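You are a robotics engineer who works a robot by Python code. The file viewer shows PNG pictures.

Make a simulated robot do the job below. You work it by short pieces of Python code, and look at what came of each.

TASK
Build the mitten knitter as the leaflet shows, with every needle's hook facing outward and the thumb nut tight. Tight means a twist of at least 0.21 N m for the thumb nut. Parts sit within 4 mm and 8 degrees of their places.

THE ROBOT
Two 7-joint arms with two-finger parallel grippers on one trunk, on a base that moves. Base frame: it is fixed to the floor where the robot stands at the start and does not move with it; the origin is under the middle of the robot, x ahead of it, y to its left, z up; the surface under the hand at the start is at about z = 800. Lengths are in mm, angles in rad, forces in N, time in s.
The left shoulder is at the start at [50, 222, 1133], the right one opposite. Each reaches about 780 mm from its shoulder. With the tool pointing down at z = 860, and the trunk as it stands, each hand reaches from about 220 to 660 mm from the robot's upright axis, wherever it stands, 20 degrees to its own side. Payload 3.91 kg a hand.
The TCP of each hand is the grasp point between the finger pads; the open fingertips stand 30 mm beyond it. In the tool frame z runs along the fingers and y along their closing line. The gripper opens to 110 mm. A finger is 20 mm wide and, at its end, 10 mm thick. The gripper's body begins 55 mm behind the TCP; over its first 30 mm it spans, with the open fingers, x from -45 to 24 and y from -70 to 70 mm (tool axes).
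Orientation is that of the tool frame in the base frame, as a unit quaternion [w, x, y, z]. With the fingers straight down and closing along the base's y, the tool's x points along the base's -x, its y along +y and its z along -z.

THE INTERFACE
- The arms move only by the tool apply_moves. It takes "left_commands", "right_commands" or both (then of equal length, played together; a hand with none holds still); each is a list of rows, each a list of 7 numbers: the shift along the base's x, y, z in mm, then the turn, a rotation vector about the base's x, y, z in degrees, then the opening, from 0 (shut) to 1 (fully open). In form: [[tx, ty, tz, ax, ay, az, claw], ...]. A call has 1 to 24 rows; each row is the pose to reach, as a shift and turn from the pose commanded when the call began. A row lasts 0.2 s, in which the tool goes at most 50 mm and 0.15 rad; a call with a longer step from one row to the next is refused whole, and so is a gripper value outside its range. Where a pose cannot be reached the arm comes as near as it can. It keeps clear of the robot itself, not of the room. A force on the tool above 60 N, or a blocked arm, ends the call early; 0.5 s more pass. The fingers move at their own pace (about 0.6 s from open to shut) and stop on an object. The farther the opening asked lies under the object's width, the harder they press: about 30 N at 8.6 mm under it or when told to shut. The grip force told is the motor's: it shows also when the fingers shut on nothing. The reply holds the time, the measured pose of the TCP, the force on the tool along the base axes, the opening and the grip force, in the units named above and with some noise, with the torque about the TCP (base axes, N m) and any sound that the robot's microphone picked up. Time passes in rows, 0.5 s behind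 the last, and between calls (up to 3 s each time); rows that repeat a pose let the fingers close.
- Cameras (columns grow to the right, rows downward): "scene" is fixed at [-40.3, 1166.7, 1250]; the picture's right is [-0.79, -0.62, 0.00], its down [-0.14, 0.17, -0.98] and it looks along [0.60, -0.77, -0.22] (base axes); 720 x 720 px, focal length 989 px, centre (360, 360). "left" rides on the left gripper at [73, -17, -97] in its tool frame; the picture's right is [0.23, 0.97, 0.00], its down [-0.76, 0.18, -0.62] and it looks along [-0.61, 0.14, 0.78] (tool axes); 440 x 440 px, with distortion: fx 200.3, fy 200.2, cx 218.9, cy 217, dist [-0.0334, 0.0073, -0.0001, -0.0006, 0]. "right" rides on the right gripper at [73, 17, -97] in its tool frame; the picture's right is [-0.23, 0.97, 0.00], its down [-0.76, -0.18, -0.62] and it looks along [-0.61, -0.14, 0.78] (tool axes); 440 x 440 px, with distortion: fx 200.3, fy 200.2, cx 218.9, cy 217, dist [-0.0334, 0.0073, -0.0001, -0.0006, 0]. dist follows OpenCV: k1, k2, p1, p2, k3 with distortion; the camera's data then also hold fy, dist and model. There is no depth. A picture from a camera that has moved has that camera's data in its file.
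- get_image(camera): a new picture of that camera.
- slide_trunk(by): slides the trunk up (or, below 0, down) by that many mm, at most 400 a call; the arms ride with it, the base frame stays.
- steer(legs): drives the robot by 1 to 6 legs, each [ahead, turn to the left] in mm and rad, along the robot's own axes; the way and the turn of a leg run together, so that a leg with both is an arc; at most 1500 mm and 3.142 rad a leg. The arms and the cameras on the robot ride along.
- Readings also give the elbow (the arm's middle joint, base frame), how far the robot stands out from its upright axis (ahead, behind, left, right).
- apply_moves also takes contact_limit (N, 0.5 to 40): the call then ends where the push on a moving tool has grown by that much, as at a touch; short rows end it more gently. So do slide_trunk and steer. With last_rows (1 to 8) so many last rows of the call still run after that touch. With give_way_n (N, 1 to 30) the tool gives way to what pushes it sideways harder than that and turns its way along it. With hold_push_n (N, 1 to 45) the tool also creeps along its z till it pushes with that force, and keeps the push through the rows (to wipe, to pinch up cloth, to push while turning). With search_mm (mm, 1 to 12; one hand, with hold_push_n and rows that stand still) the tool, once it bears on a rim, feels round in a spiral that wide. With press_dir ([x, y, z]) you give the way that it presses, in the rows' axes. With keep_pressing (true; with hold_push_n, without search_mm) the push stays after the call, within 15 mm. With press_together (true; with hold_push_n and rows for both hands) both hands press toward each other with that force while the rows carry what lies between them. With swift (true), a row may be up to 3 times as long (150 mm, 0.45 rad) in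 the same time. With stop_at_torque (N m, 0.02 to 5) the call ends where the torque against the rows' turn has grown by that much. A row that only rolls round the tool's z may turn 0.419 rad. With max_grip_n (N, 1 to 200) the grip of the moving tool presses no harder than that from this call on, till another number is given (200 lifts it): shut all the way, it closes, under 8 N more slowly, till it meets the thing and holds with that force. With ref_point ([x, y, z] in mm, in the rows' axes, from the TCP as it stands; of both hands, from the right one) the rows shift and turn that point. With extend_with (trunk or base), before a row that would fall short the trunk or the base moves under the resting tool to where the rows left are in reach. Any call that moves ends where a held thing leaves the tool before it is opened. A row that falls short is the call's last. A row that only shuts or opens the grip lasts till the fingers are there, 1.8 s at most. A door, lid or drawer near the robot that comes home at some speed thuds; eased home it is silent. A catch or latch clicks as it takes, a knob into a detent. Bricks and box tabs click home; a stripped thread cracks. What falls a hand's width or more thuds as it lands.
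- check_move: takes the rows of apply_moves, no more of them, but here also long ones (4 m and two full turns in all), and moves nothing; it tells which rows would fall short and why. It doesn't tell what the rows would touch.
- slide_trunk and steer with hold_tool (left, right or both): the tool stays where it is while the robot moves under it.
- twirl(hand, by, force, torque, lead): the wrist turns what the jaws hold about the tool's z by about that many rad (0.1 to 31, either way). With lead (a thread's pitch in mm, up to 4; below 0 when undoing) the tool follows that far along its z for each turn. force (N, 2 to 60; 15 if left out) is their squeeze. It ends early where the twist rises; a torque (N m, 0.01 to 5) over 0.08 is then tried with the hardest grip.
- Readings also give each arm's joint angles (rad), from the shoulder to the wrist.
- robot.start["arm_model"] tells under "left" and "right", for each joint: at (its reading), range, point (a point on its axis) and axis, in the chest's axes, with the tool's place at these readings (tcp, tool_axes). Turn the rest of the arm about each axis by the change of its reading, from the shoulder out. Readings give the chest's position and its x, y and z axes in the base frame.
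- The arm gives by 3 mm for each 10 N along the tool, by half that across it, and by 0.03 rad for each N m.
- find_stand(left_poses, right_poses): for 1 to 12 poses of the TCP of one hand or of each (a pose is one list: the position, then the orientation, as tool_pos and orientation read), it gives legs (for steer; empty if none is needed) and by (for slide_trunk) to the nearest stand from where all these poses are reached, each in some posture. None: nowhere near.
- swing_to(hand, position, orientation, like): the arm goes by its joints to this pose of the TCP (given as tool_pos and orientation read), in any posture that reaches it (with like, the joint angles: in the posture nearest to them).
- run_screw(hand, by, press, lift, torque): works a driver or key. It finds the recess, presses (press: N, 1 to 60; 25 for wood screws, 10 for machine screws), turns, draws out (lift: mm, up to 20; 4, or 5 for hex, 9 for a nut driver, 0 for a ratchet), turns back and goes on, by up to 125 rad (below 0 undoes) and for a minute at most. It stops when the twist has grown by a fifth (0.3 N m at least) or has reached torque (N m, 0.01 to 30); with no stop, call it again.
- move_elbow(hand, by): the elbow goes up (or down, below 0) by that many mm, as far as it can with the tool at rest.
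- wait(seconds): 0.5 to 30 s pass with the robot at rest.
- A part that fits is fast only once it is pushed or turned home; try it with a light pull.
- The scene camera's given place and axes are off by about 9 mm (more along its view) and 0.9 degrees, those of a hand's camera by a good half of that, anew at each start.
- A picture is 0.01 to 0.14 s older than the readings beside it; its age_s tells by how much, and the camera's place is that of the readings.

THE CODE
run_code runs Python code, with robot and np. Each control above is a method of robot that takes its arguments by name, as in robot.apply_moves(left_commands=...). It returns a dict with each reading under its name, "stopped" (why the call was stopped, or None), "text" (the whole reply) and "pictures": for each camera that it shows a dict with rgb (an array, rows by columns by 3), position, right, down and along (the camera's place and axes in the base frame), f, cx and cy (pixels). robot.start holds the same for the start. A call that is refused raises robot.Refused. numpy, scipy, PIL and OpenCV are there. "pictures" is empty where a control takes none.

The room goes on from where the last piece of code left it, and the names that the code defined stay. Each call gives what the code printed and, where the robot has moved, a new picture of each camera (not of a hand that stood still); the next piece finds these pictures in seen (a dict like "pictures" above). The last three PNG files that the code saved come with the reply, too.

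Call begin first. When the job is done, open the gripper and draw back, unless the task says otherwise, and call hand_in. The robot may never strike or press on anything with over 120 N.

Request:
begin()

```text
The code runs in /workdir/runs/start0.
time_s: 0.0
left_tool_pos: [371.5, 158.6, 1074.4]
left_orientation: [0.0, -0.001, 1.0, -0.001]
left_wrist_force: [-0.5, -0.3, 0.3]
left_torque: [-0.03, -0.01, -0.03]
left_gripper_width: 110.0
left_gripper_force: 0.0
left_joint angles: [1.843, 0.784, -1.429, 1.986, -1.253, 1.792, -1.887]
left_elbow: [265.1, 419.4, 1194.0]
right_tool_pos: [517.7, -229.5, 1026.2]
right_orientation: [0.0, 0.0, 1.0, 0.0]
right_wrist_force: [-0.4, -0.5, 0.0]
right_torque: [0.0, 0.0, 0.02]
right_gripper_width: 110.0
right_gripper_force: 0.0
right_joint angles: [1.384, 0.613, -0.979, 1.396, 1.314, -2.011, 0.679]
right_elbow: [301.0, -380.3, 1096.2]
trunk travel left (down, up): [-375.0, 107.0]
robot x, y, heading: [1.5, 0.2, 0.0]
stands out: [565.0, 293.0, 480.0, 454.0]
chest position: [-0.4, -0.3, 1132.6]
chest axes: [[1.0, 0.0, 0.0], [0.0, 1.0, 0.0], [0.0, 0.0, 1.0]]
at 0 s; pictures: scene, right, left
```

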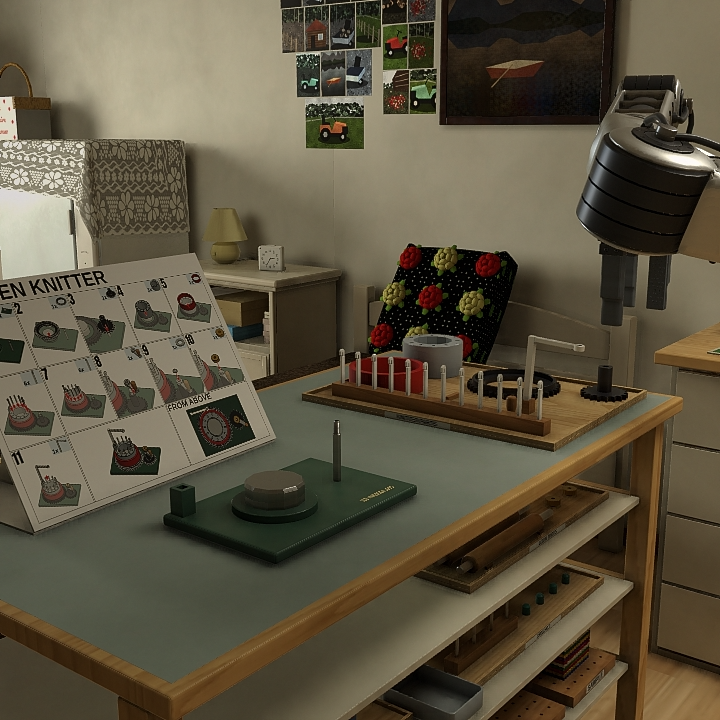

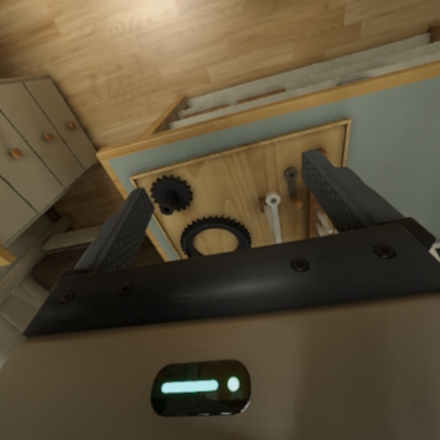

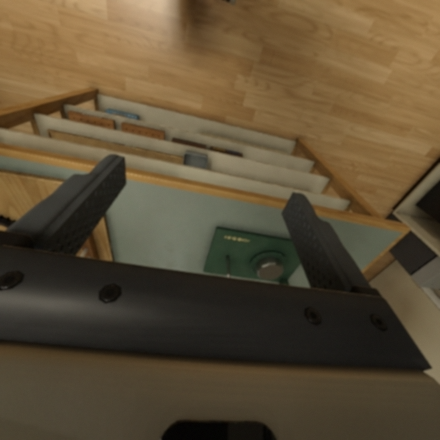

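```python
import numpy as np, cv2, os
from PIL import Image
print(robot.start.keys())
for k,v in robot.start.items():
    if k not in('pictures',): print(k, v)
for k,p in robot.start['pictures'].items():
    print(k,{a:(b if a!='rgb' else b.shape) for a,b in p.items()})
def save(img,name,box=None,s=1):
    im=Image.fromarray(np.asarray(img).astype(np.uint8))
    if box: im=im.crop(box)
    im=im.resize((int(im.width*s),int(im.height*s)),Image.LANCZOS)
    im.save(name)
sc=robot.start['pictures']['scene']['rgb']
save(sc,'a.png',(0,240,290,540),4)
save(sc,'b.png',(290,310,660,460),4)
save(sc,'c.png',(150,400,430,580),4)
print(os.getcwd(),os.listdir('.'))
```

```text
dict_keys(['stopped', 'text', 'time_s', 'left_tool_pos', 'left_orientation', 'left_wrist_force', 'left_torque', 'left_gripper_width', 'left_gripper_force', 'left_joint angles', 'left_elbow', 'right_tool_pos', 'right_orientation', 'right_wrist_force', 'right_torque', 'right_gripper_width', 'right_gripper_force', 'right_joint angles', 'right_elbow', 'trunk travel left (down, up)', 'robot x, y, heading', 'stands out', 'chest position', 'chest axes', 'pictures', 'arm_model'])
stopped None
text time_s: 0.0
left_tool_pos: [371.5, 158.6, 1074.4]
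left_orientation: [0.0, -0.001, 1.0, -0.001]
left_wrist_force: [-0.5, -0.3, 0.3]
left_torque: [-0.03, -0.01, -0.03]
left_gripper_width: 110.0
left_gripper_force: 0.0
left_joint angles: [1.843, 0.784, -1.429, 1.986, -1.253, 1.792, -1.887]
left_elbow: [265.1, 419.4, 1194.0]
right_tool_pos: [517.7, -229.5, 1026.2]
right_orientation: [0.0, 0.0, 1.0, 0.0]
right_wrist_force: [-0.4, -0.5, 0.0]
right_torque: [0.0, 0.0, 0.02]
right_gripper_width: 110.0
right_gripper_force: 0.0
right_joint angles: [1.384, 0.613, -0.979, 1.396, 1.314, -2.011, 0.679]
right_elbow: [301.0, -380.3, 1096.2]
trunk travel left (down, up): [-375.0, 107.0]
robot x, y, heading: [1.5, 0.2, 0.0]
stands out: [565.0, 293.0, 480.0, 454.0]
chest position: [-0.4, -0.3, 1132.6]
chest axes: [[1.0, 0.0, 0.0], [0.0, 1.0, 0.0], [0.0, 0.0, 1.0]]
time_s 0.0
left_tool_pos [371.5, 158.6, 1074.4]
left_orientation [0.0, -0.001, 1.0, -0.001]
left_wrist_force [-0.5, -0.3, 0.3]
left_torque [-0.03, -0.01, -0.03]
left_gripper_width 110.0
left_gripper_force 0.0
left_joint angles [1.843, 0.784, -1.429, 1.986, -1.253, 1.792, -1.887]
left_elbow [265.1, 419.4, 1194.0]
right_tool_pos [517.7, -229.5, 1026.2]
right_orientation [0.0, 0.0, 1.0, 0.0]
right_wrist_force [-0.4, -0.5, 0.0]
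right_torque [0.0, 0.0, 0.02]
right_gripper_width 110.0
right_gripper_force 0.0
right_joint angles [1.384, 0.613, -0.979, 1.396, 1.314, -2.011, 0.679]
right_elbow [301.0, -380.3, 1096.2]
trunk travel left (down, up) [-375.0, 107.0]
robot x, y, heading [1.5, 0.2, 0.0]
stands out [565.0, 293.0, 480.0, 454.0]
chest position [-0.4, -0.3, 1132.6]
chest axes [[1.0, 0.0, 0.0], [0.0, 1.0, 0.0], [0.0, 0.0, 1.0]]
arm_model {'left': {'at': [1.84342, 0.78295, -1.42873, 1.98584, -1.2528, 1.79228, -1.88722], 'range': [[-1.15192, 2.96706], [-0.40143, 2.56563], [-2.56563, 2.56563], [0.03491, 2.51327], [-2.86234, 2.86234], [-2.00713, 2.00713], [-3.00197, 3.00197]], 'point': [[50.0, 157.8, 0.0], [50.0, 222.2, 0.0], [110.9, 285.2, 17.0], [265.8, 418.1, 63.3], [311.6, 340.0, 89.7], [371.4, 158.5, 132.7], [371.4, 158.5, 77.7]], 'axis': [[0.0, -1.0, 0.0], [-0.2693, 0.0, 0.9631], [-0.6827, -0.7054, -0.1909], [0.3627, -0.1003, -0.9265], [-0.3052, 0.9266, -0.2198], [0.9498, 0.313, 0.0004], [-0.0004, 0.0, 1.0]], 'slides': [False, False, False, False, False, False, False], 'tcp': [371.4, 158.5, -57.3], 'tool_axes': [[-1.0, -0.0018, -0.0004], [-0.0018, 1.0, 0.0], [0.0004, 0.0, -1.0]]}, 'right': {'at': [1.38387, 0.61331, -0.97948, 1.39539, 1.31423, -2.00992, 0.67858], 'range': [[-1.15192, 2.96706], [-0.40143, 2.56563], [-2.56563, 2.56563], [0.03491, 2.51327], [-2.86234, 2.86234], [-2.00713, 2.00713], [-3.00197, 3.00197]], 'point': [[50.0, -157.8, 0.0], [50.0, -222.2, 0.0], [121.7, -273.6, -13.6], [300.6, -379.9, -36.1], [379.3, -341.3, -1.5], [517.3, -230.0, 81.8], [517.3, -230.0, 26.8]], 'axis': [[0.0, -1.0, 0.0], [-0.1859, 0.0, -0.9826], [0.8035, -0.5756, -0.152], [-0.1609, -0.4558, 0.8754], [0.7045, 0.5681, 0.4253], [0.6278, -0.7784, 0.0], [0.0001, 0.0001, -1.0]], 'slides': [False, False, False,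 False, False, False, False], 'tcp': [517.3, -230.0, -108.2], 'tool_axes': [[-1.0, -0.0002, -0.0001], [-0.0002, 1.0, 0.0001], [0.0001, 0.0001, -1.0]]}}
scene {'position': array([ -40.3, 1166.7, 1250. ]), 'right': array([-0.7865, -0.6176,  0.    ]), 'down': array([-0.1363,  0.1736, -0.9753]), 'along': array([ 0.6024, -0.7671, -0.2207]), 'f': 989.1, 'cx': 360.0, 'cy': 360.0, 'age_s': 0.031, 'rgb': (720, 720, 3)}
right {'position': array([ 445.4, -212.7, 1122.1]), 'right': array([2.263e-01, 9.741e-01, 4.000e-04]), 'down': array([ 0.7606, -0.177 ,  0.6246]), 'along': array([ 0.6086, -0.141 , -0.7809]), 'f': 200.3, 'cx': 218.9, 'cy': 217.0, 'fy': 200.2, 'dist': array([-0.0334,  0.0073, -0.0001, -0.0006,  0.    ]), 'model': 'radial', 'age_s': 0.024, 'rgb': (440, 440, 3)}
left {'position': array([ 297.8,  142.4, 1173. ]), 'right': array([-2.286e-01,  9.735e-01, -1.000e-04]), 'down': array([0.7618, 0.1789, 0.6225]), 'along': array([ 0.6061,  0.1421, -0.7826]), 'f': 200.3, 'cx': 218.9, 'cy': 217.0, 'fy': 200.2, 'dist': array([-0.0334,  0.0073, -0.0001, -0.0006,  0.    ]), 'model': 'radial', 'age_s': 0.039, 'rgb': (440, 440, 3)}
/workdir/runs/start0 ['now.json', '.link', '.new', 'a.png', '.mark', 'c.png', '.shown', 'printed.txt', 'pics', 'b.png']
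at 0 s; pictures: a.png, b.png, c.png
```

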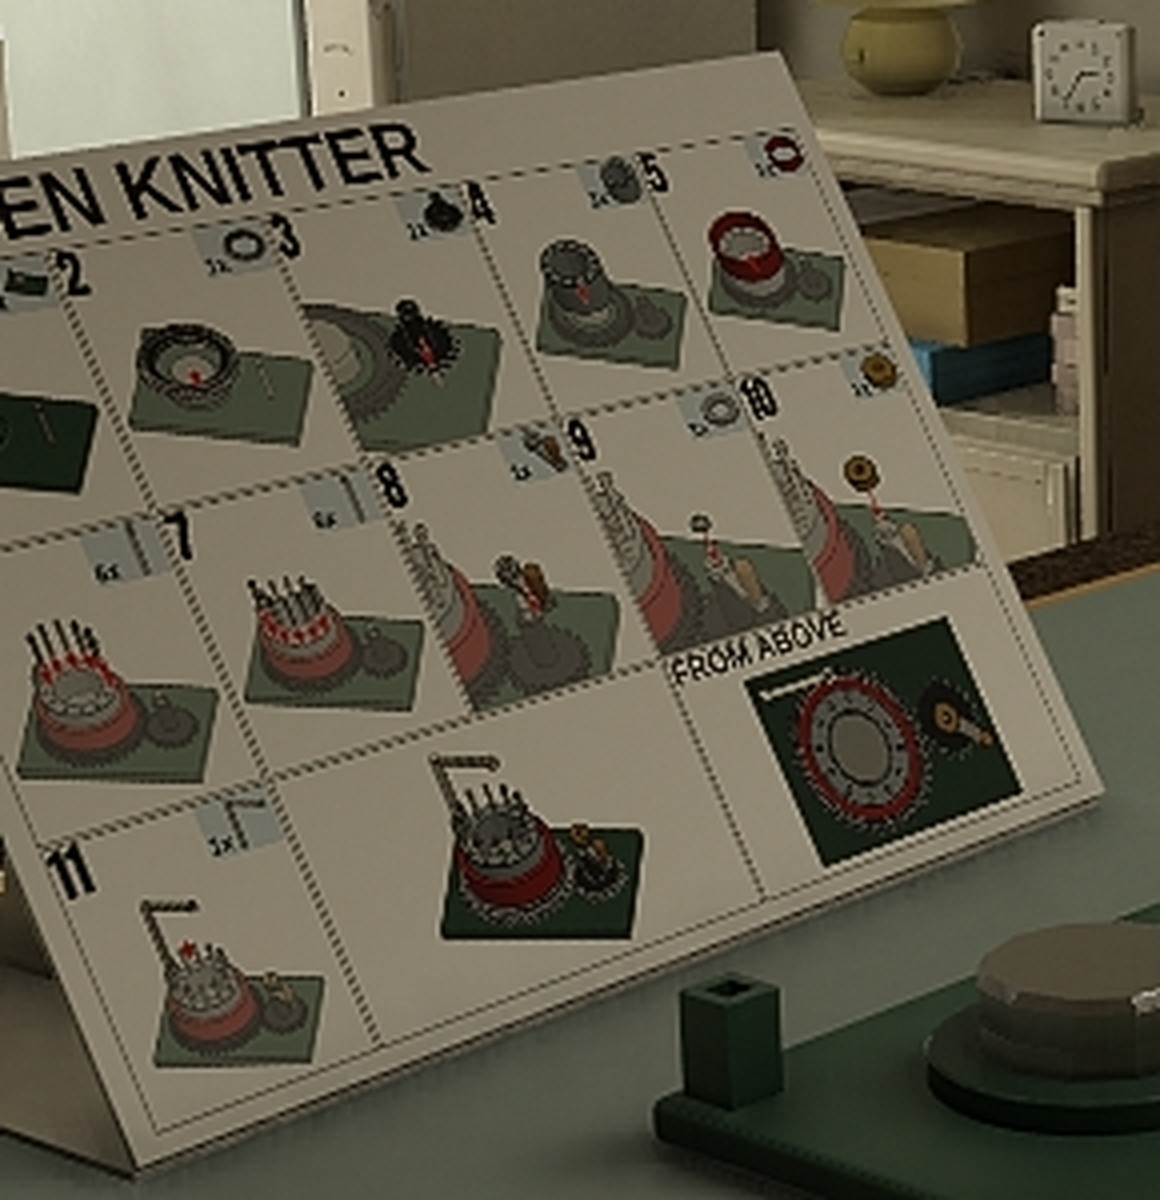

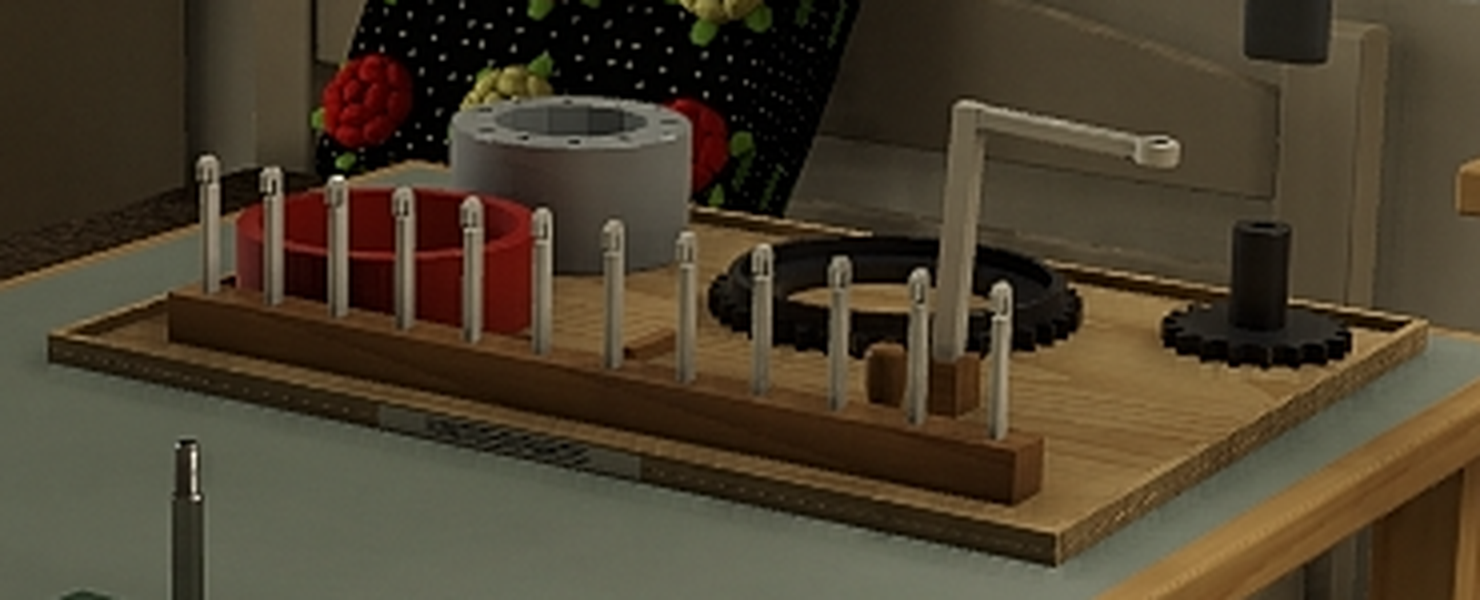

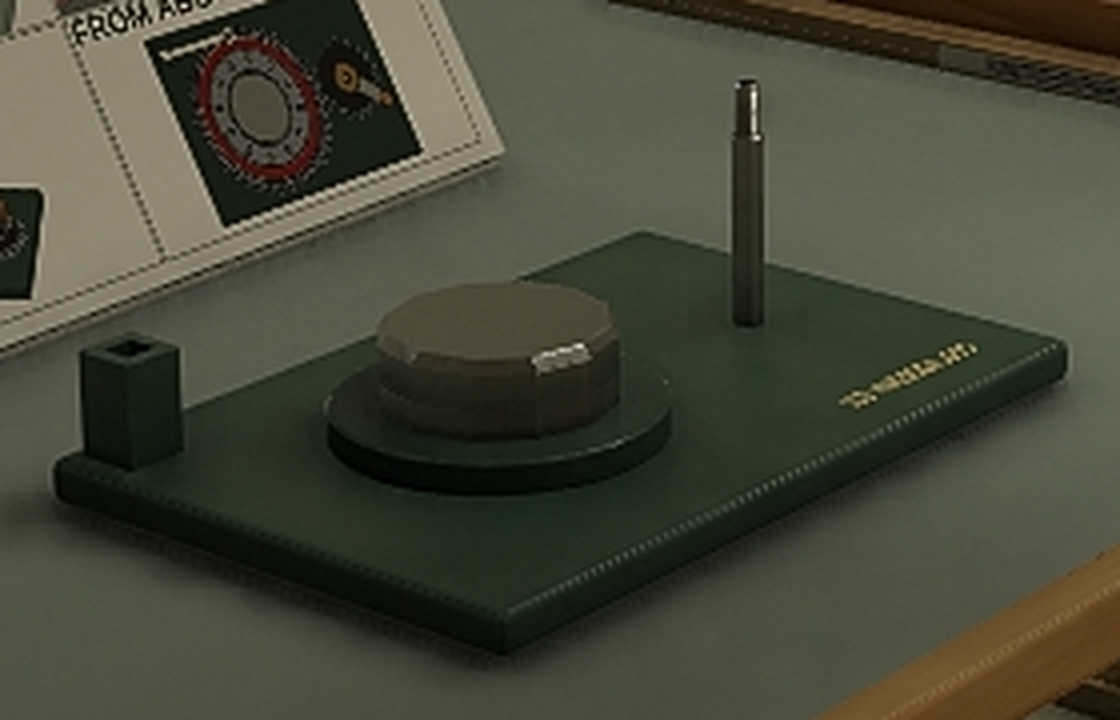

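```python
from scipy.spatial.transform import Rotation as Rot
def ray(p,u,v):
    if 'dist' in p and p['dist'] is not None:
        K=np.array([[p['f'],0,p['cx']],[0,p.get('fy',p['f']),p['cy']],[0,0,1]])
        x,y=cv2.undistortPoints(np.array([[[u,v]]],float),K,np.array(p['dist'],float))[0,0]
    else:
        x,y=(u-p['cx'])/p['f'],(v-p['cy'])/p['f']
    d=np.array(p['along'])+x*np.array(p['right'])+y*np.array(p['down'])
    return np.array(p['position'],float),d/np.linalg.norm(d)
def onz(p,u,v,z):
    o,d=ray(p,u,v); return o+d*(z-o[2])/d[2]
def proj(p,P):
    P=np.atleast_2d(np.array(P,float))-np.array(p['position'])
    x=P@np.array(p['right']);y=P@np.array(p['down']);z=P@np.array(p['along'])
    x=x/z;y=y/z
    if 'dist' in p and p['dist'] is not None:
        k1,k2,p1,p2,k3=p['dist'];r2=x*x+y*y
        rad=1+k1*r2+k2*r2*r2+k3*r2**3
        x,y=x*rad+2*p1*x*y+p2*(r2+2*x*x),y*rad+p1*(r2+2*y*y)+2*p2*x*y
    return np.stack([p['cx']+p['f']*x,p['cy']+p.get('fy',p['f'])*y],1)
def tri(obs):
    A=np.zeros((3,3));b=np.zeros(3)
    for p,u,v in obs:
        o,d=ray(p,u,v);M=np.eye(3)-np.outer(d,d);A+=M;b+=M@o
    X=np.linalg.solve(A,b)
    return X,[np.round(proj(p,X)[0]-[u,v],1) for p,u,v in obs]
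np.set_printoptions(precision=2,suppress=True,linewidth=160)
S=robot.start['pictures']['scene'];L=robot.start['pictures']['left'];R=robot.start['pictures']['right']
for n,(u,v,z) in dict(baseNear=(276,562,800),baseL=(164,525,800),baseR=(417,494,800),baseFar=(311,458,812),hub=(274,480,840),shaft=(337,481,812),socket=(183,517,812),leafBL=(34,534,800),leafBR=(276,440,800),trayA=(302,400,800),trayB=(554,451,800),trayC=(646,396,800),tableNear=(170,690,800),tableR=(684,400,800),gear=(513,385,815),pin=(604,394,815),cyl=(432,375,808),red=(387,388,808),n1=(342,383,828),n12=(539,419,828)).items():
    print(n,onz(S,u,v,z))
print(onz(L,269,268,840),onz(R,217,238,815),onz(R,171,193,815))
```

```text
baseNear [647.06 438.78 800.  ]
baseL [822.99 443.98 800.  ]
baseR [646.64 172.94 800.  ]
baseFar [826.3  173.88 812.  ]
hub [750.91 329.42 840.  ]
shaft [737.79 224.39 812.  ]
socket [801.28 433.   812.  ]
leafBL [920.62 555.26 800.  ]
leafBR [948.33 114.33 800.  ]
trayA [1071.99  -85.46  800.  ]
trayB [591.14 -97.73 800.  ]
trayC [ 609.63 -483.25  800.  ]
tableNear [543.12 680.07 800.  ]
tableR [ 546.55 -498.06  800.  ]
gear [ 805.93 -354.94  815.  ]
pin [ 650.45 -396.35  815.  ]
cyl [ 979.03 -352.53  808.  ]
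red [ 986.91 -220.03  808.  ]
n1 [1023.54 -136.9   828.  ]
n12 [ 643.57 -147.55  828.  ]
[695.06 373.49 840.  ] [ 740.01 -285.17  815.  ] [ 611.51 -339.38  815.  ]
at 0 s; pictures: none, as the robot has not moved
```

```python
print(tri([(S,274,480),(L,269,269)]))
print(tri([(S,513,379),(R,217,239)]))
print(tri([(S,604,392),(R,171,193)]))
print(tri([(S,684,400),(R,97,153)]))
print(tri([(S,646,391),(R,130,177)]))
print(tri([(S,554,444),(R,350,120)]))
print(tri([(S,417,486),(L,217,227)]))
save(L['rgb'],'a.png',None,2.5);save(R['rgb'],'b.png',None,2.5)
```

```text
(array([700.6 , 373.92, 853.46]), [array([5.4, 8.3]), array([0.3, 4.4])])
(array([ 748.37, -279.61,  835.87]), [array([8.1, 7.7]), array([3.5, 8.4])])
(array([ 611.57, -330.09,  834.15]), [array([5.4, 2.5]), array([3. , 4.9])])
(array([ 516.27, -421.07,  821.15]), [array([1.8, 0.1]), array([1.6, 1.6])])
(array([ 563.72, -382.19,  835.53]), [array([3.8, 0.9]), array([2.7, 3.3])])
(array([557.88, -45.99, 825.76]), [array([5., 3.]), array([2.2, 5.4])])
(array([611.65, 211.73, 822.52]), [array([5.5, 5.6]), array([0.1, 4.1])])
at 0 s; pictures: a.png, b.png
```

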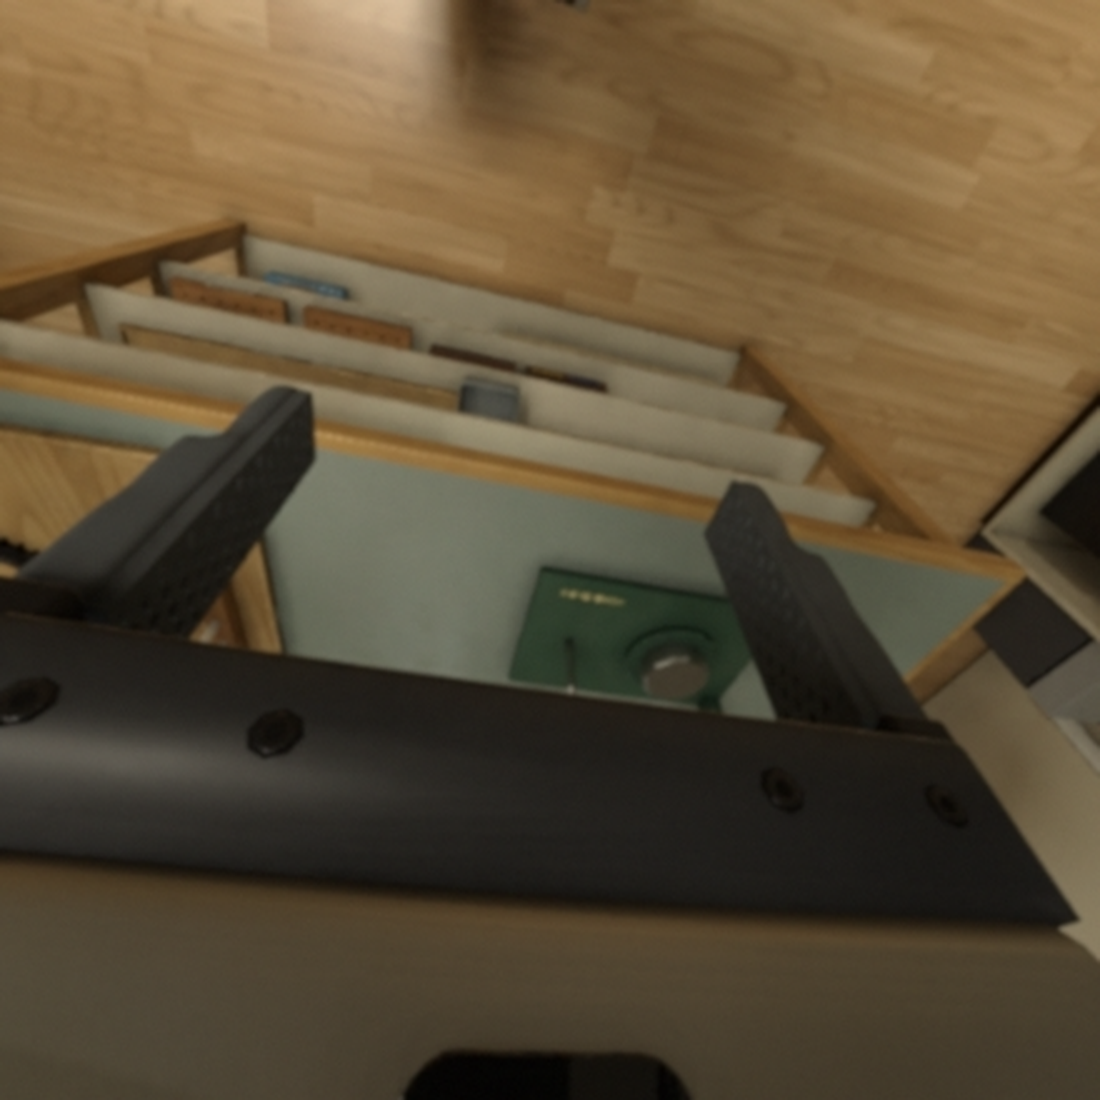

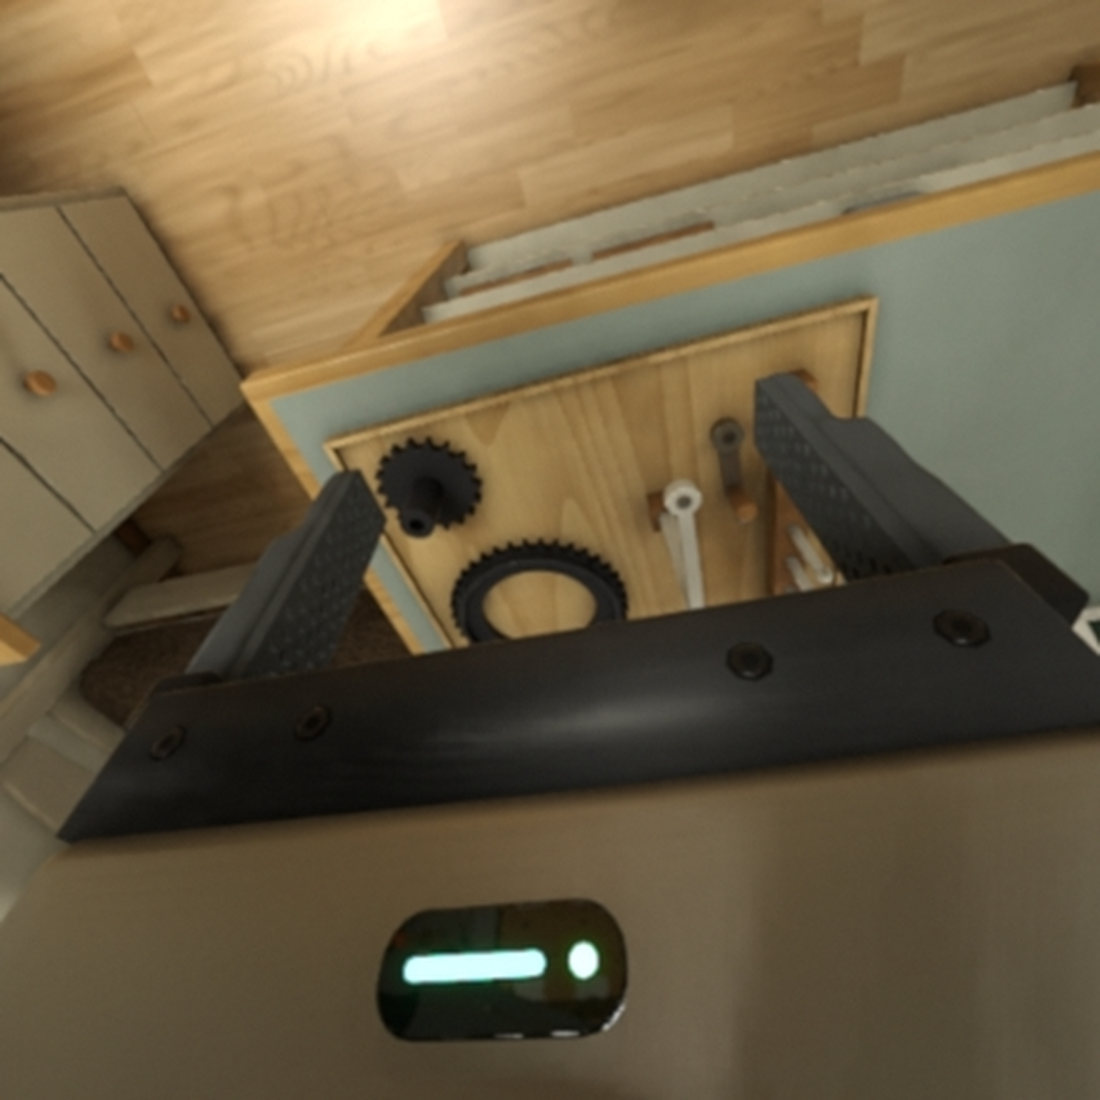

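```python
ST={'r':robot.start}
def upd(r):
    if r and 'left_tool_pos' in r: ST['r']=r
    return r
def q2R(q): return Rot.from_quat([q[1],q[2],q[3],q[0]])
def R2q(R):
    q=R.as_quat(); return [float(q[3]),float(q[0]),float(q[1]),float(q[2])]
def pos(h): return np.array(ST['r'][h+'_tool_pos'],float)
def ori(h): return q2R(ST['r'][h+'_orientation'])
DOWN=q2R([0,0,1,0])
def Rz(d): return Rot.from_euler('z',d,degrees=True)
def Ry(d): return Rot.from_euler('y',d,degrees=True)
def Rx(d): return Rot.from_euler('x',d,degrees=True)
def tool(yaw=0,tilt=0,roll=0):
    # tilt>0: fingers lean away (toward +x before yaw)
    return Rz(yaw)*Ry(-tilt)*Rx(roll)*DOWN
GR={'left':1.0,'right':1.0}
def brief(r,hs=('left','right')):
    s='t=%.0f'%r['time_s']
    for h in hs:
        Rr=q2R(r[h+'_orientation']); e=(Rr*DOWN.inv()).as_euler('ZYX',degrees=True)
        s+=' | %s p=%s yaw/tilt/roll=(%.1f,%.1f,%.1f) F=%s T=%s w=%.1f gf=%.1f'%(h[0].upper(),r[h+'_tool_pos'],e[0],-e[1],e[2],r[h+'_wrist_force'],r[h+'_torque'],r[h+'_gripper_width'],r[h+'_gripper_force'])
    if r.get('stopped'): s+=' STOPPED: '+str(r['stopped'])
    known=('time_s','left_','right_','trunk travel','robot x','stands out','chest')
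    ex=[l for l in r['text'].split('\n') if l and not l.startswith(known)]
    if ex: s+=' || '+' / '.join(ex)
    print(s)
def rows_for(d,rv,g,step=35,astep=7,n=None,hold=0):
    d=np.array(d,float);rv=np.array(rv,float)
    if n is None: n=max(1,int(np.ceil(max(np.linalg.norm(d)/step,np.linalg.norm(rv)/astep))))
    rows=[list(map(float,d*(i+1)/n))+list(map(float,rv*(i+1)/n))+[float(g)] for i in range(n)]
    return rows+[rows[-1]]*hold
def rel(h,d=(0,0,0),rv=(0,0,0),g=None,step=35,astep=7,hold=0,quiet=False,**kw):
    if g is not None: GR[h]=g
    d=np.array(d,float);rv=np.array(rv,float)
    n=max(1,int(np.ceil(max(np.linalg.norm(d)/step,np.linalg.norm(rv)/astep))))
    k=int(np.ceil(n/(24-hold)))
    for i in range(k):
        r=upd(robot.apply_moves(**{h+'_commands':rows_for(d/k,rv/k,GR[h],n=int(np.ceil(n/k)),hold=hold if i==k-1 else 0)},**kw))
        if r['stopped']: break
    if not quiet or r['stopped']: brief(r,(h,))
    return r
def go(h,p=None,R=None,g=None,**kw):
    d=np.zeros(3) if p is None else np.array(p,float)-pos(h)
    rv=np.zeros(3) if R is None else (R*ori(h).inv()).as_rotvec(degrees=True)
    return rel(h,d,rv,g,**kw)
def chk(h,p,R=None):
    d=np.array(p,float)-pos(h); rv=np.zeros(3) if R is None else (R*ori(h).inv()).as_rotvec(degrees=True)
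    r=robot.check_move(**{h+'_commands':[list(map(float,d))+list(map(float,rv))+[GR[h]]]})
    return r['text']
PIC={}
def snap(cam,name=None):
    r=robot.get_image(camera=cam); upd(r); p=r['pictures'][cam]
    if cam!='scene': p['tp']=pos(cam);p['tR']=ori(cam)
    if name: PIC[name]=p
    return p
print(chk('left',[600,300,1080],tool(0,20)))
r=go('right',[517,-229,1100])
print(r['text']); print(r['pictures'].keys())
r=robot.get_image(camera='right');print(r.keys(),r['text'])
```

```text
every row is in reach
t=1 | R p=[515.4, -231.2, 1099.9] yaw/tilt/roll=(0.0,-0.0,0.0) F=[-0.3, -0.2, -0.1] T=[-0.01, -0.03, 0.01] w=110.0 gf=0.1 || right joints allow a turn about the tool's z of: [2.269, -3.665]
time_s: 1.1
left_tool_pos: [371.7, 158.6, 1074.5]
left_orientation: [0.0, -0.001, 1.0, -0.001]
left_wrist_force: [0.0, 0.4, 1.2]
left_torque: [0.03, 0.01, 0.0]
left_gripper_width: 110.0
left_gripper_force: 0.0
left_joint angles: [1.843, 0.784, -1.429, 1.986, -1.253, 1.791, -1.887]
left_elbow: [267.6, 418.3, 1195.9]
right_tool_pos: [515.4, -231.2, 1099.9]
right_orientation: [0.0, 0.0, 1.0, 0.0]
right_wrist_force: [-0.3, -0.2, -0.1]
right_torque: [-0.01, -0.03, 0.01]
right_gripper_width: 110.0
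right_gripper_force: 0.1
right_joint angles: [1.67, 0.614, -1.183, 1.292, 1.525, -2.021, 0.682]
right_elbow: [301.9, -377.9, 1164.2]
right joints allow a turn about the tool's z of: [2.269, -3.665]
trunk travel left (down, up): [-375.0, 107.0]
robot x, y, heading: [1.5, 0.2, 0.0]
stands out: [564.0, 293.0, 480.0, 450.0]
chest position: [0.1, -0.4, 1134.5]
chest axes: [[1.0, 0.0, 0.0], [0.0, 1.0, 0.0001], [0.0, -0.0001, 1.0]]
dict_keys([])
dict_keys(['stopped', 'text', 'taken', 'pictures']) taken
at 1 s; pictures: scene, right
```

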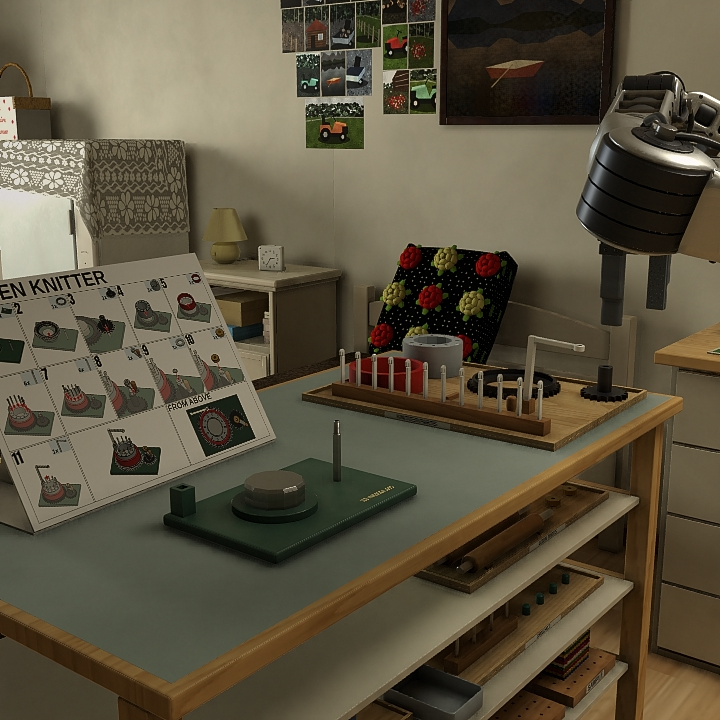

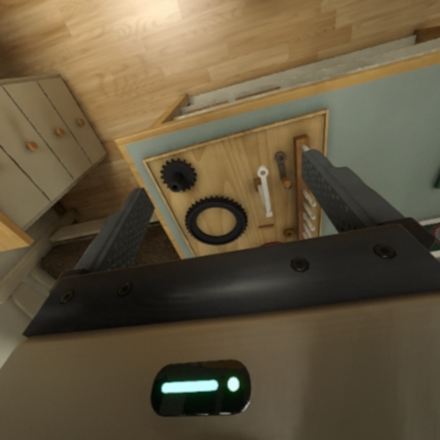

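```python
def snap(cam,name=None):
    r=robot.get_image(camera=cam); p=r['pictures'][cam]
    if cam!='scene': p['tp']=pos(cam);p['tR']=ori(cam)
    if name: PIC[name]=p
    return p
PIC['R0']=R;PIC['L0']=L;PIC['R1']=seen['right']
print(chk('left',[680,370,1060],tool(0,45)), chk('right',[680,-230,1060],tool(0,25)))
go('left',[680,370,1060],tool(0,45))
go('right',[680,-230,1060],tool(0,25))
p=snap('left','L1');q=snap('right','R2')
save(p['rgb'][::-1,::-1],'a.png',(0,160,440,440),3);save(q['rgb'][::-1,::-1],'b.png',(0,160,440,440),3)
```

```text
every row is in reach every row is in reach
t=4 | L p=[679.4, 367.9, 1062.1] yaw/tilt/roll=(-0.2,44.9,0.4) F=[0.7, 0.1, 0.7] T=[0.01, -0.03, -0.03] w=110.0 gf=0.1 || left joints allow a turn about the tool's z of: [0.175, -5.934]
t=6 | R p=[681.5, -226.1, 1060.9] yaw/tilt/roll=(-0.1,24.7,-0.1) F=[-0.2, 0.4, 0.1] T=[-0.01, 0.01, 0.05] w=110.0 gf=0.1 || right joints allow a turn about the tool's z of: [2.618, -3.316]
at 6 s; pictures: scene, right, left, a.png, b.png
```

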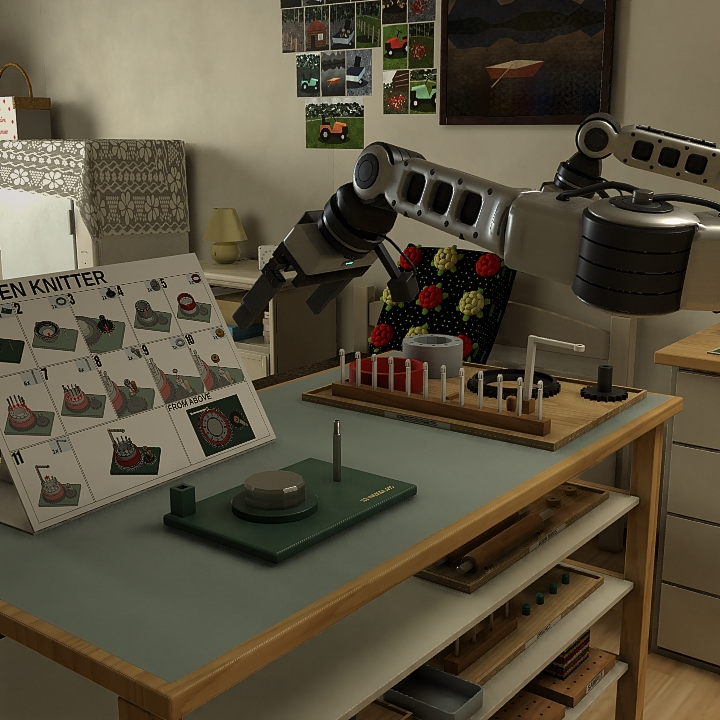

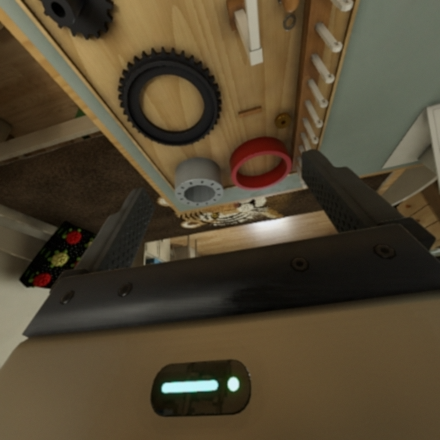

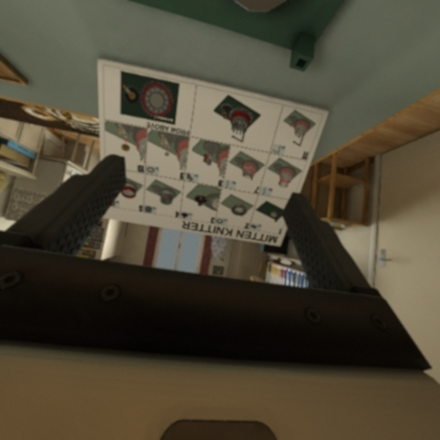

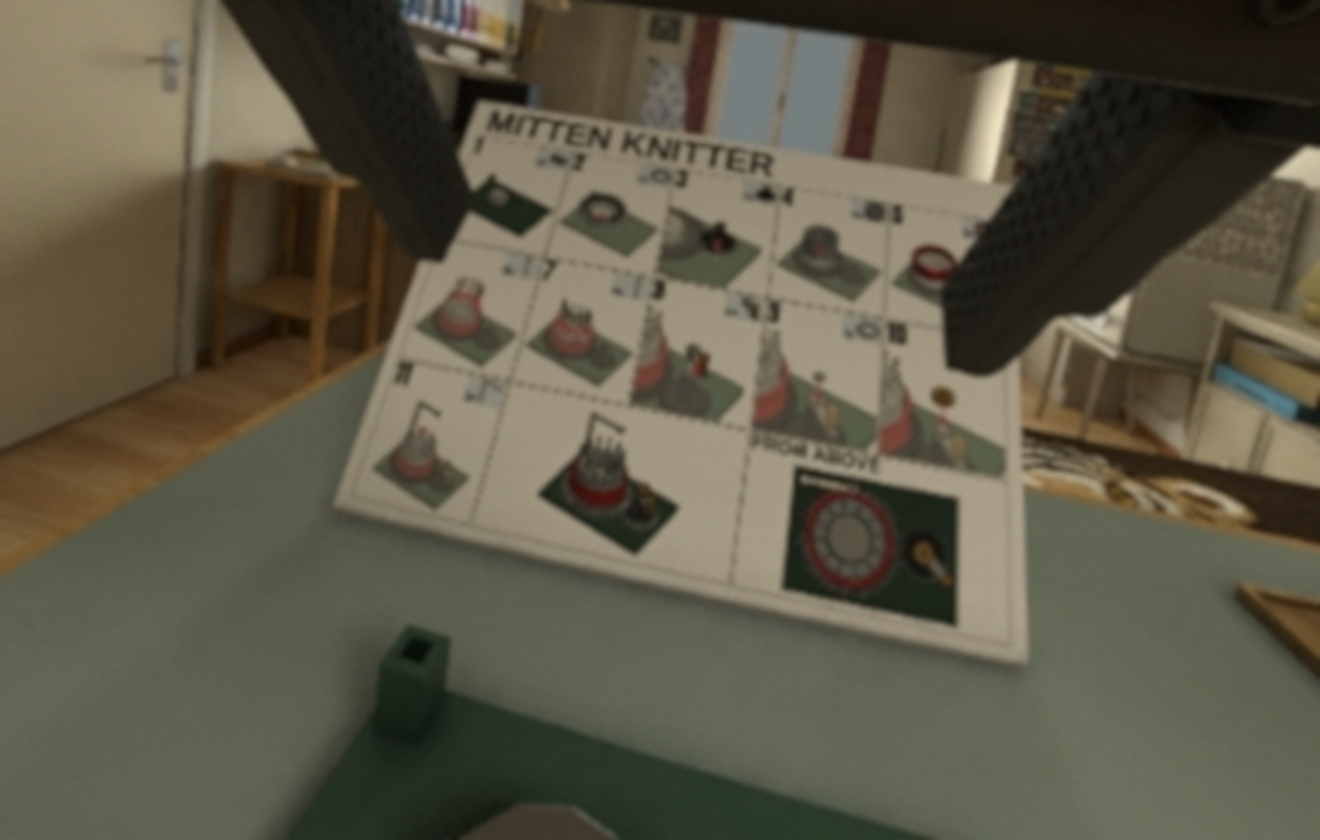

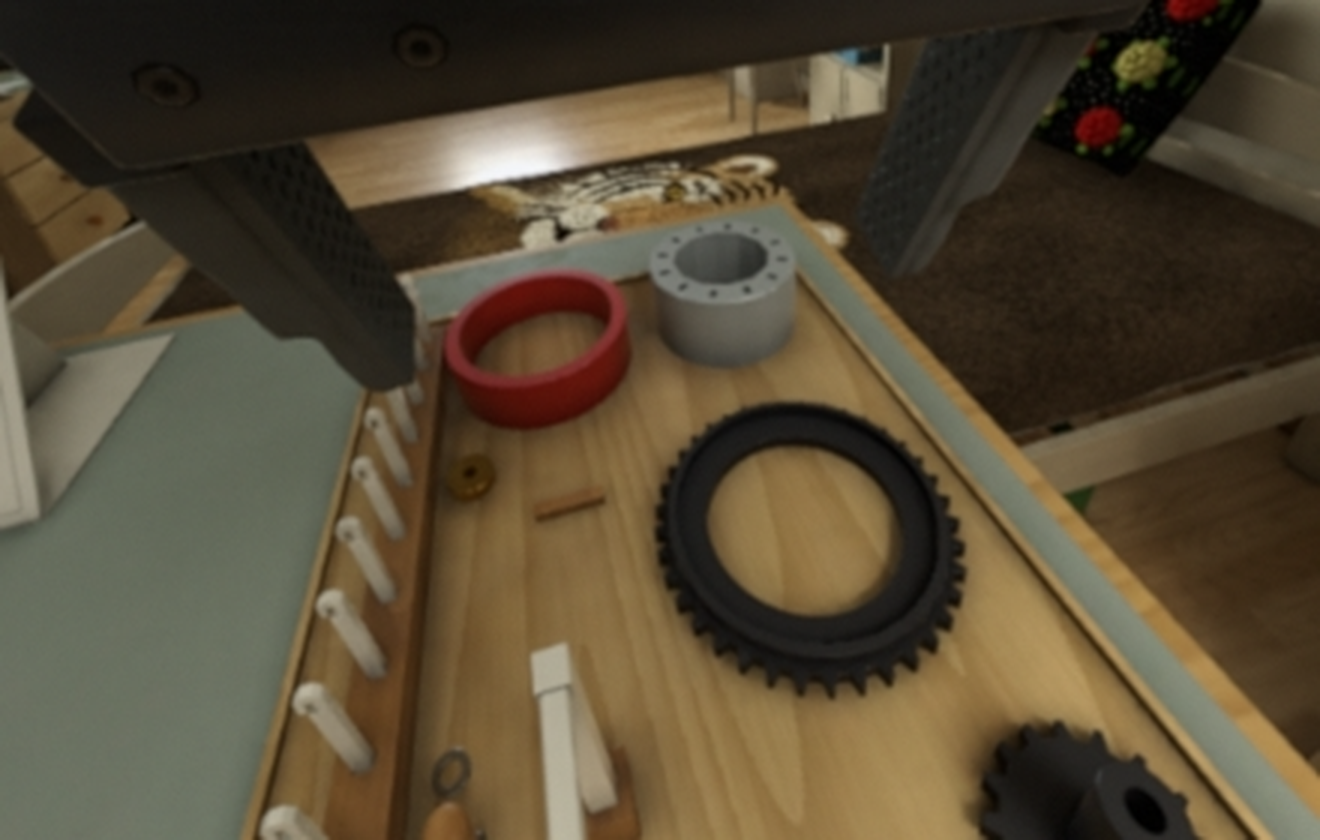

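```python
L1=PIC['L1'];R2=PIC['R2'];R1=PIC['R1']
print('BL',onz(L1,327.3,109.7,800),tri([(S,34,534),(L1,327.3,109.7)]))
print('BR',onz(L1,96.7,58.3,800),tri([(S,276,440),(L1,96.7,58.3)]))
print('pin top',tri([(R,167,209),(R1,176,185),(R2,58,12)]))
print('ring ctr',tri([(R,216,241),(R1,216,221),(R2,171,103)]))
print('trayC',tri([(R,130,177),(R1,142,159)]))
print('trayB',tri([(R,350,119),(R1,329,109)]))
for n,(u,v,z) in dict(cyl=(199,192,860),red=(261,169,840),nut=(282,120,815),washer=(289,22,808),farcorner=(176,214,800)).items(): print(n,onz(R2,u,v,z))
print(robot.check_move(left_commands=[[0,0,0,0,0,0,1]])['text'])
```

```text
BL [875.01 571.44 800.  ] (array([881.05, 574.39, 807.73]), [array([5.4, 7.3]), array([-1.1,  5.9])])
BR [900.03 144.87 800.  ] (array([898.06, 155.21, 813.61]), [array([6., 4.]), array([3.8, 7.4])])
pin top (array([ 616.63, -341.64,  853.88]), [array([-0.5, -0.7]), array([-1. ,  2.3]), array([ 1.7, -4.9])])
ring ctr (array([ 754.21, -292.87,  809.65]), [array([-0.9,  0.3]), array([-0. ,  0.2]), array([ 1.2, -0.9])])
trayC (array([ 558.01, -389.21,  828.76]), [array([-1.5, -0.9]), array([1.2, 0.8])])
trayB (array([551.57, -42.17, 812.65]), [array([ 0.9, -1.2]), array([-0.7,  1. ])])
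cyl [ 933.54 -306.59  860.  ]
red [ 924.11 -164.5   840.  ]
nut [ 832.46 -120.01  815.  ]
washer [ 697.66 -118.11  808.  ]
farcorner [1110.82 -435.76  800.  ]
every row is in reach
at 6 s; pictures: scene
```

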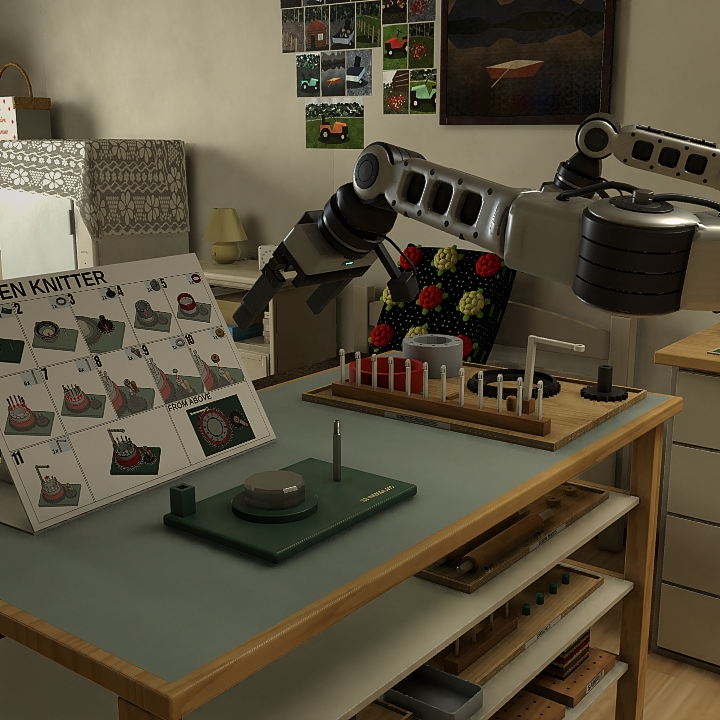

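```python
def P7(p,R): return list(map(float,p))+R2q(R)
for name,kw in dict(
 cyl=dict(right_poses=[P7([933,-306,860],tool())]),
 needle=dict(right_poses=[P7([960,-80,880],tool())]),
 needleL=dict(left_poses=[P7([960,-80,880],tool())]),
 hubR=dict(right_poses=[P7([700,370,880],tool())]),
 both=dict(right_poses=[P7([960,-80,880],tool()),P7([700,370,880],tool())]),
 bothL=dict(left_poses=[P7([960,-80,880],tool()),P7([700,370,880],tool())]),
 allR=dict(right_poses=[P7([933,-306,860],tool()),P7([700,370,880],tool())]),
 allL=dict(left_poses=[P7([933,-306,860],tool()),P7([700,370,880],tool())]),
 ).items():
    try: print(name,robot.find_stand(**kw)['text'])
    except Exception as e: print(name,e)
print(ST['r']['text'])
```

```text
cyl legs: [[0.0, -0.785], [318.2, 0.0], [0.0, 1.833]]
by: -100.0
needle legs: [[225.0, 0.0], [0.0, 1.047]]
by: 0.0
needleL legs: [[0.0, -0.588], [270.4, 0.0], [0.0, -0.459]]
by: 0.0
hubR legs: [[0.0, 0.927], [375.0, 0.0], [0.0, -0.665]]
by: 0.0
both legs: [[0.0, 0.321], [237.2, 0.0], [0.0, 0.726]]
by: 0.0
bothL legs: [[0.0, -0.321], [237.2, 0.0], [0.0, -0.726]]
by: 0.0
allR legs: [[225.0, 0.0], [0.0, 1.047]]
by: -100.0
allL legs: [[0.0, -0.588], [270.4, 0.0], [0.0, -0.459]]
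by: -100.0
time_s: 6.0
left_tool_pos: [679.7, 368.0, 1062.2]
left_orientation: [0.382, 0.0, 0.924, 0.003]
left_wrist_force: [-0.2, 0.3, -0.6]
left_torque: [0.0, -0.03, -0.03]
left_gripper_width: 110.0
left_gripper_force: 0.0
left_joint angles: [1.613, 0.817, -1.414, 1.098, -1.869, 0.998, -2.815]
left_elbow: [269.1, 425.7, 1145.6]
right_tool_pos: [681.5, -226.1, 1060.9]
right_orientation: [0.214, 0.001, 0.977, -0.001]
right_wrist_force: [-0.2, 0.4, 0.1]
right_torque: [-0.01, 0.01, 0.05]
right_gripper_width: 110.0
right_gripper_force: 0.1
right_joint angles: [1.67, 0.365, -1.346, 0.745, 1.285, -1.412, 0.368]
right_elbow: [329.6, -309.7, 1166.9]
right joints allow a turn about the tool's z of: [2.618, -3.316]
trunk travel left (down, up): [-375.0, 107.0]
robot x, y, heading: [1.5, 0.2, 0.0]
stands out: [709.0, 293.0, 488.0, 375.0]
chest position: [0.6, -0.7, 1133.3]
chest axes: [[1.0, -0.0001, 0.0001], [0.0001, 1.0, 0.0001], [-0.0001, -0.0001, 1.0]]
at 6 s; pictures: scene
```

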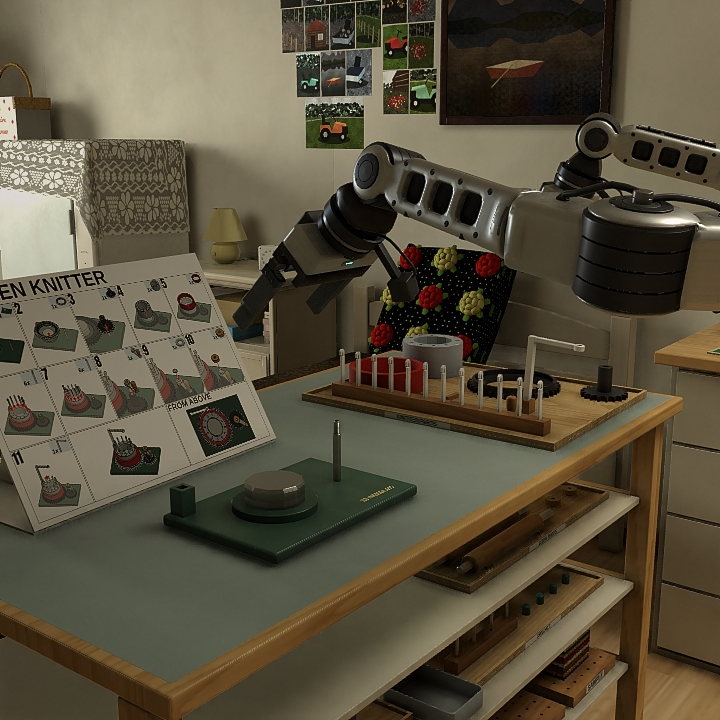

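```python
go('left',[371,200,1080],tool(0,-20))
go('right',[400,-229,1080],tool(0,-20))
print(ST['r']['stands out'])
```

```text
t=9 | L p=[368.7, 198.7, 1080.8] yaw/tilt/roll=(0.0,-19.7,0.0) F=[-0.1, -0.2, -1.1] T=[-0.01, 0.02, -0.02] w=110.0 gf=0.0 || left joints allow a turn about the tool's z of: [0.873, -5.411]
t=11 | R p=[398.5, -229.7, 1079.0] yaw/tilt/roll=(0.4,-19.7,0.2) F=[0.1, -0.2, 0.1] T=[-0.01, 0.0, -0.02] w=110.0 gf=0.0 || right joints allow a turn about the tool's z of: [2.443, -3.84]
[518.0, 293.0, 487.0, 491.0]
at 11 s; pictures: scene, right, left
```

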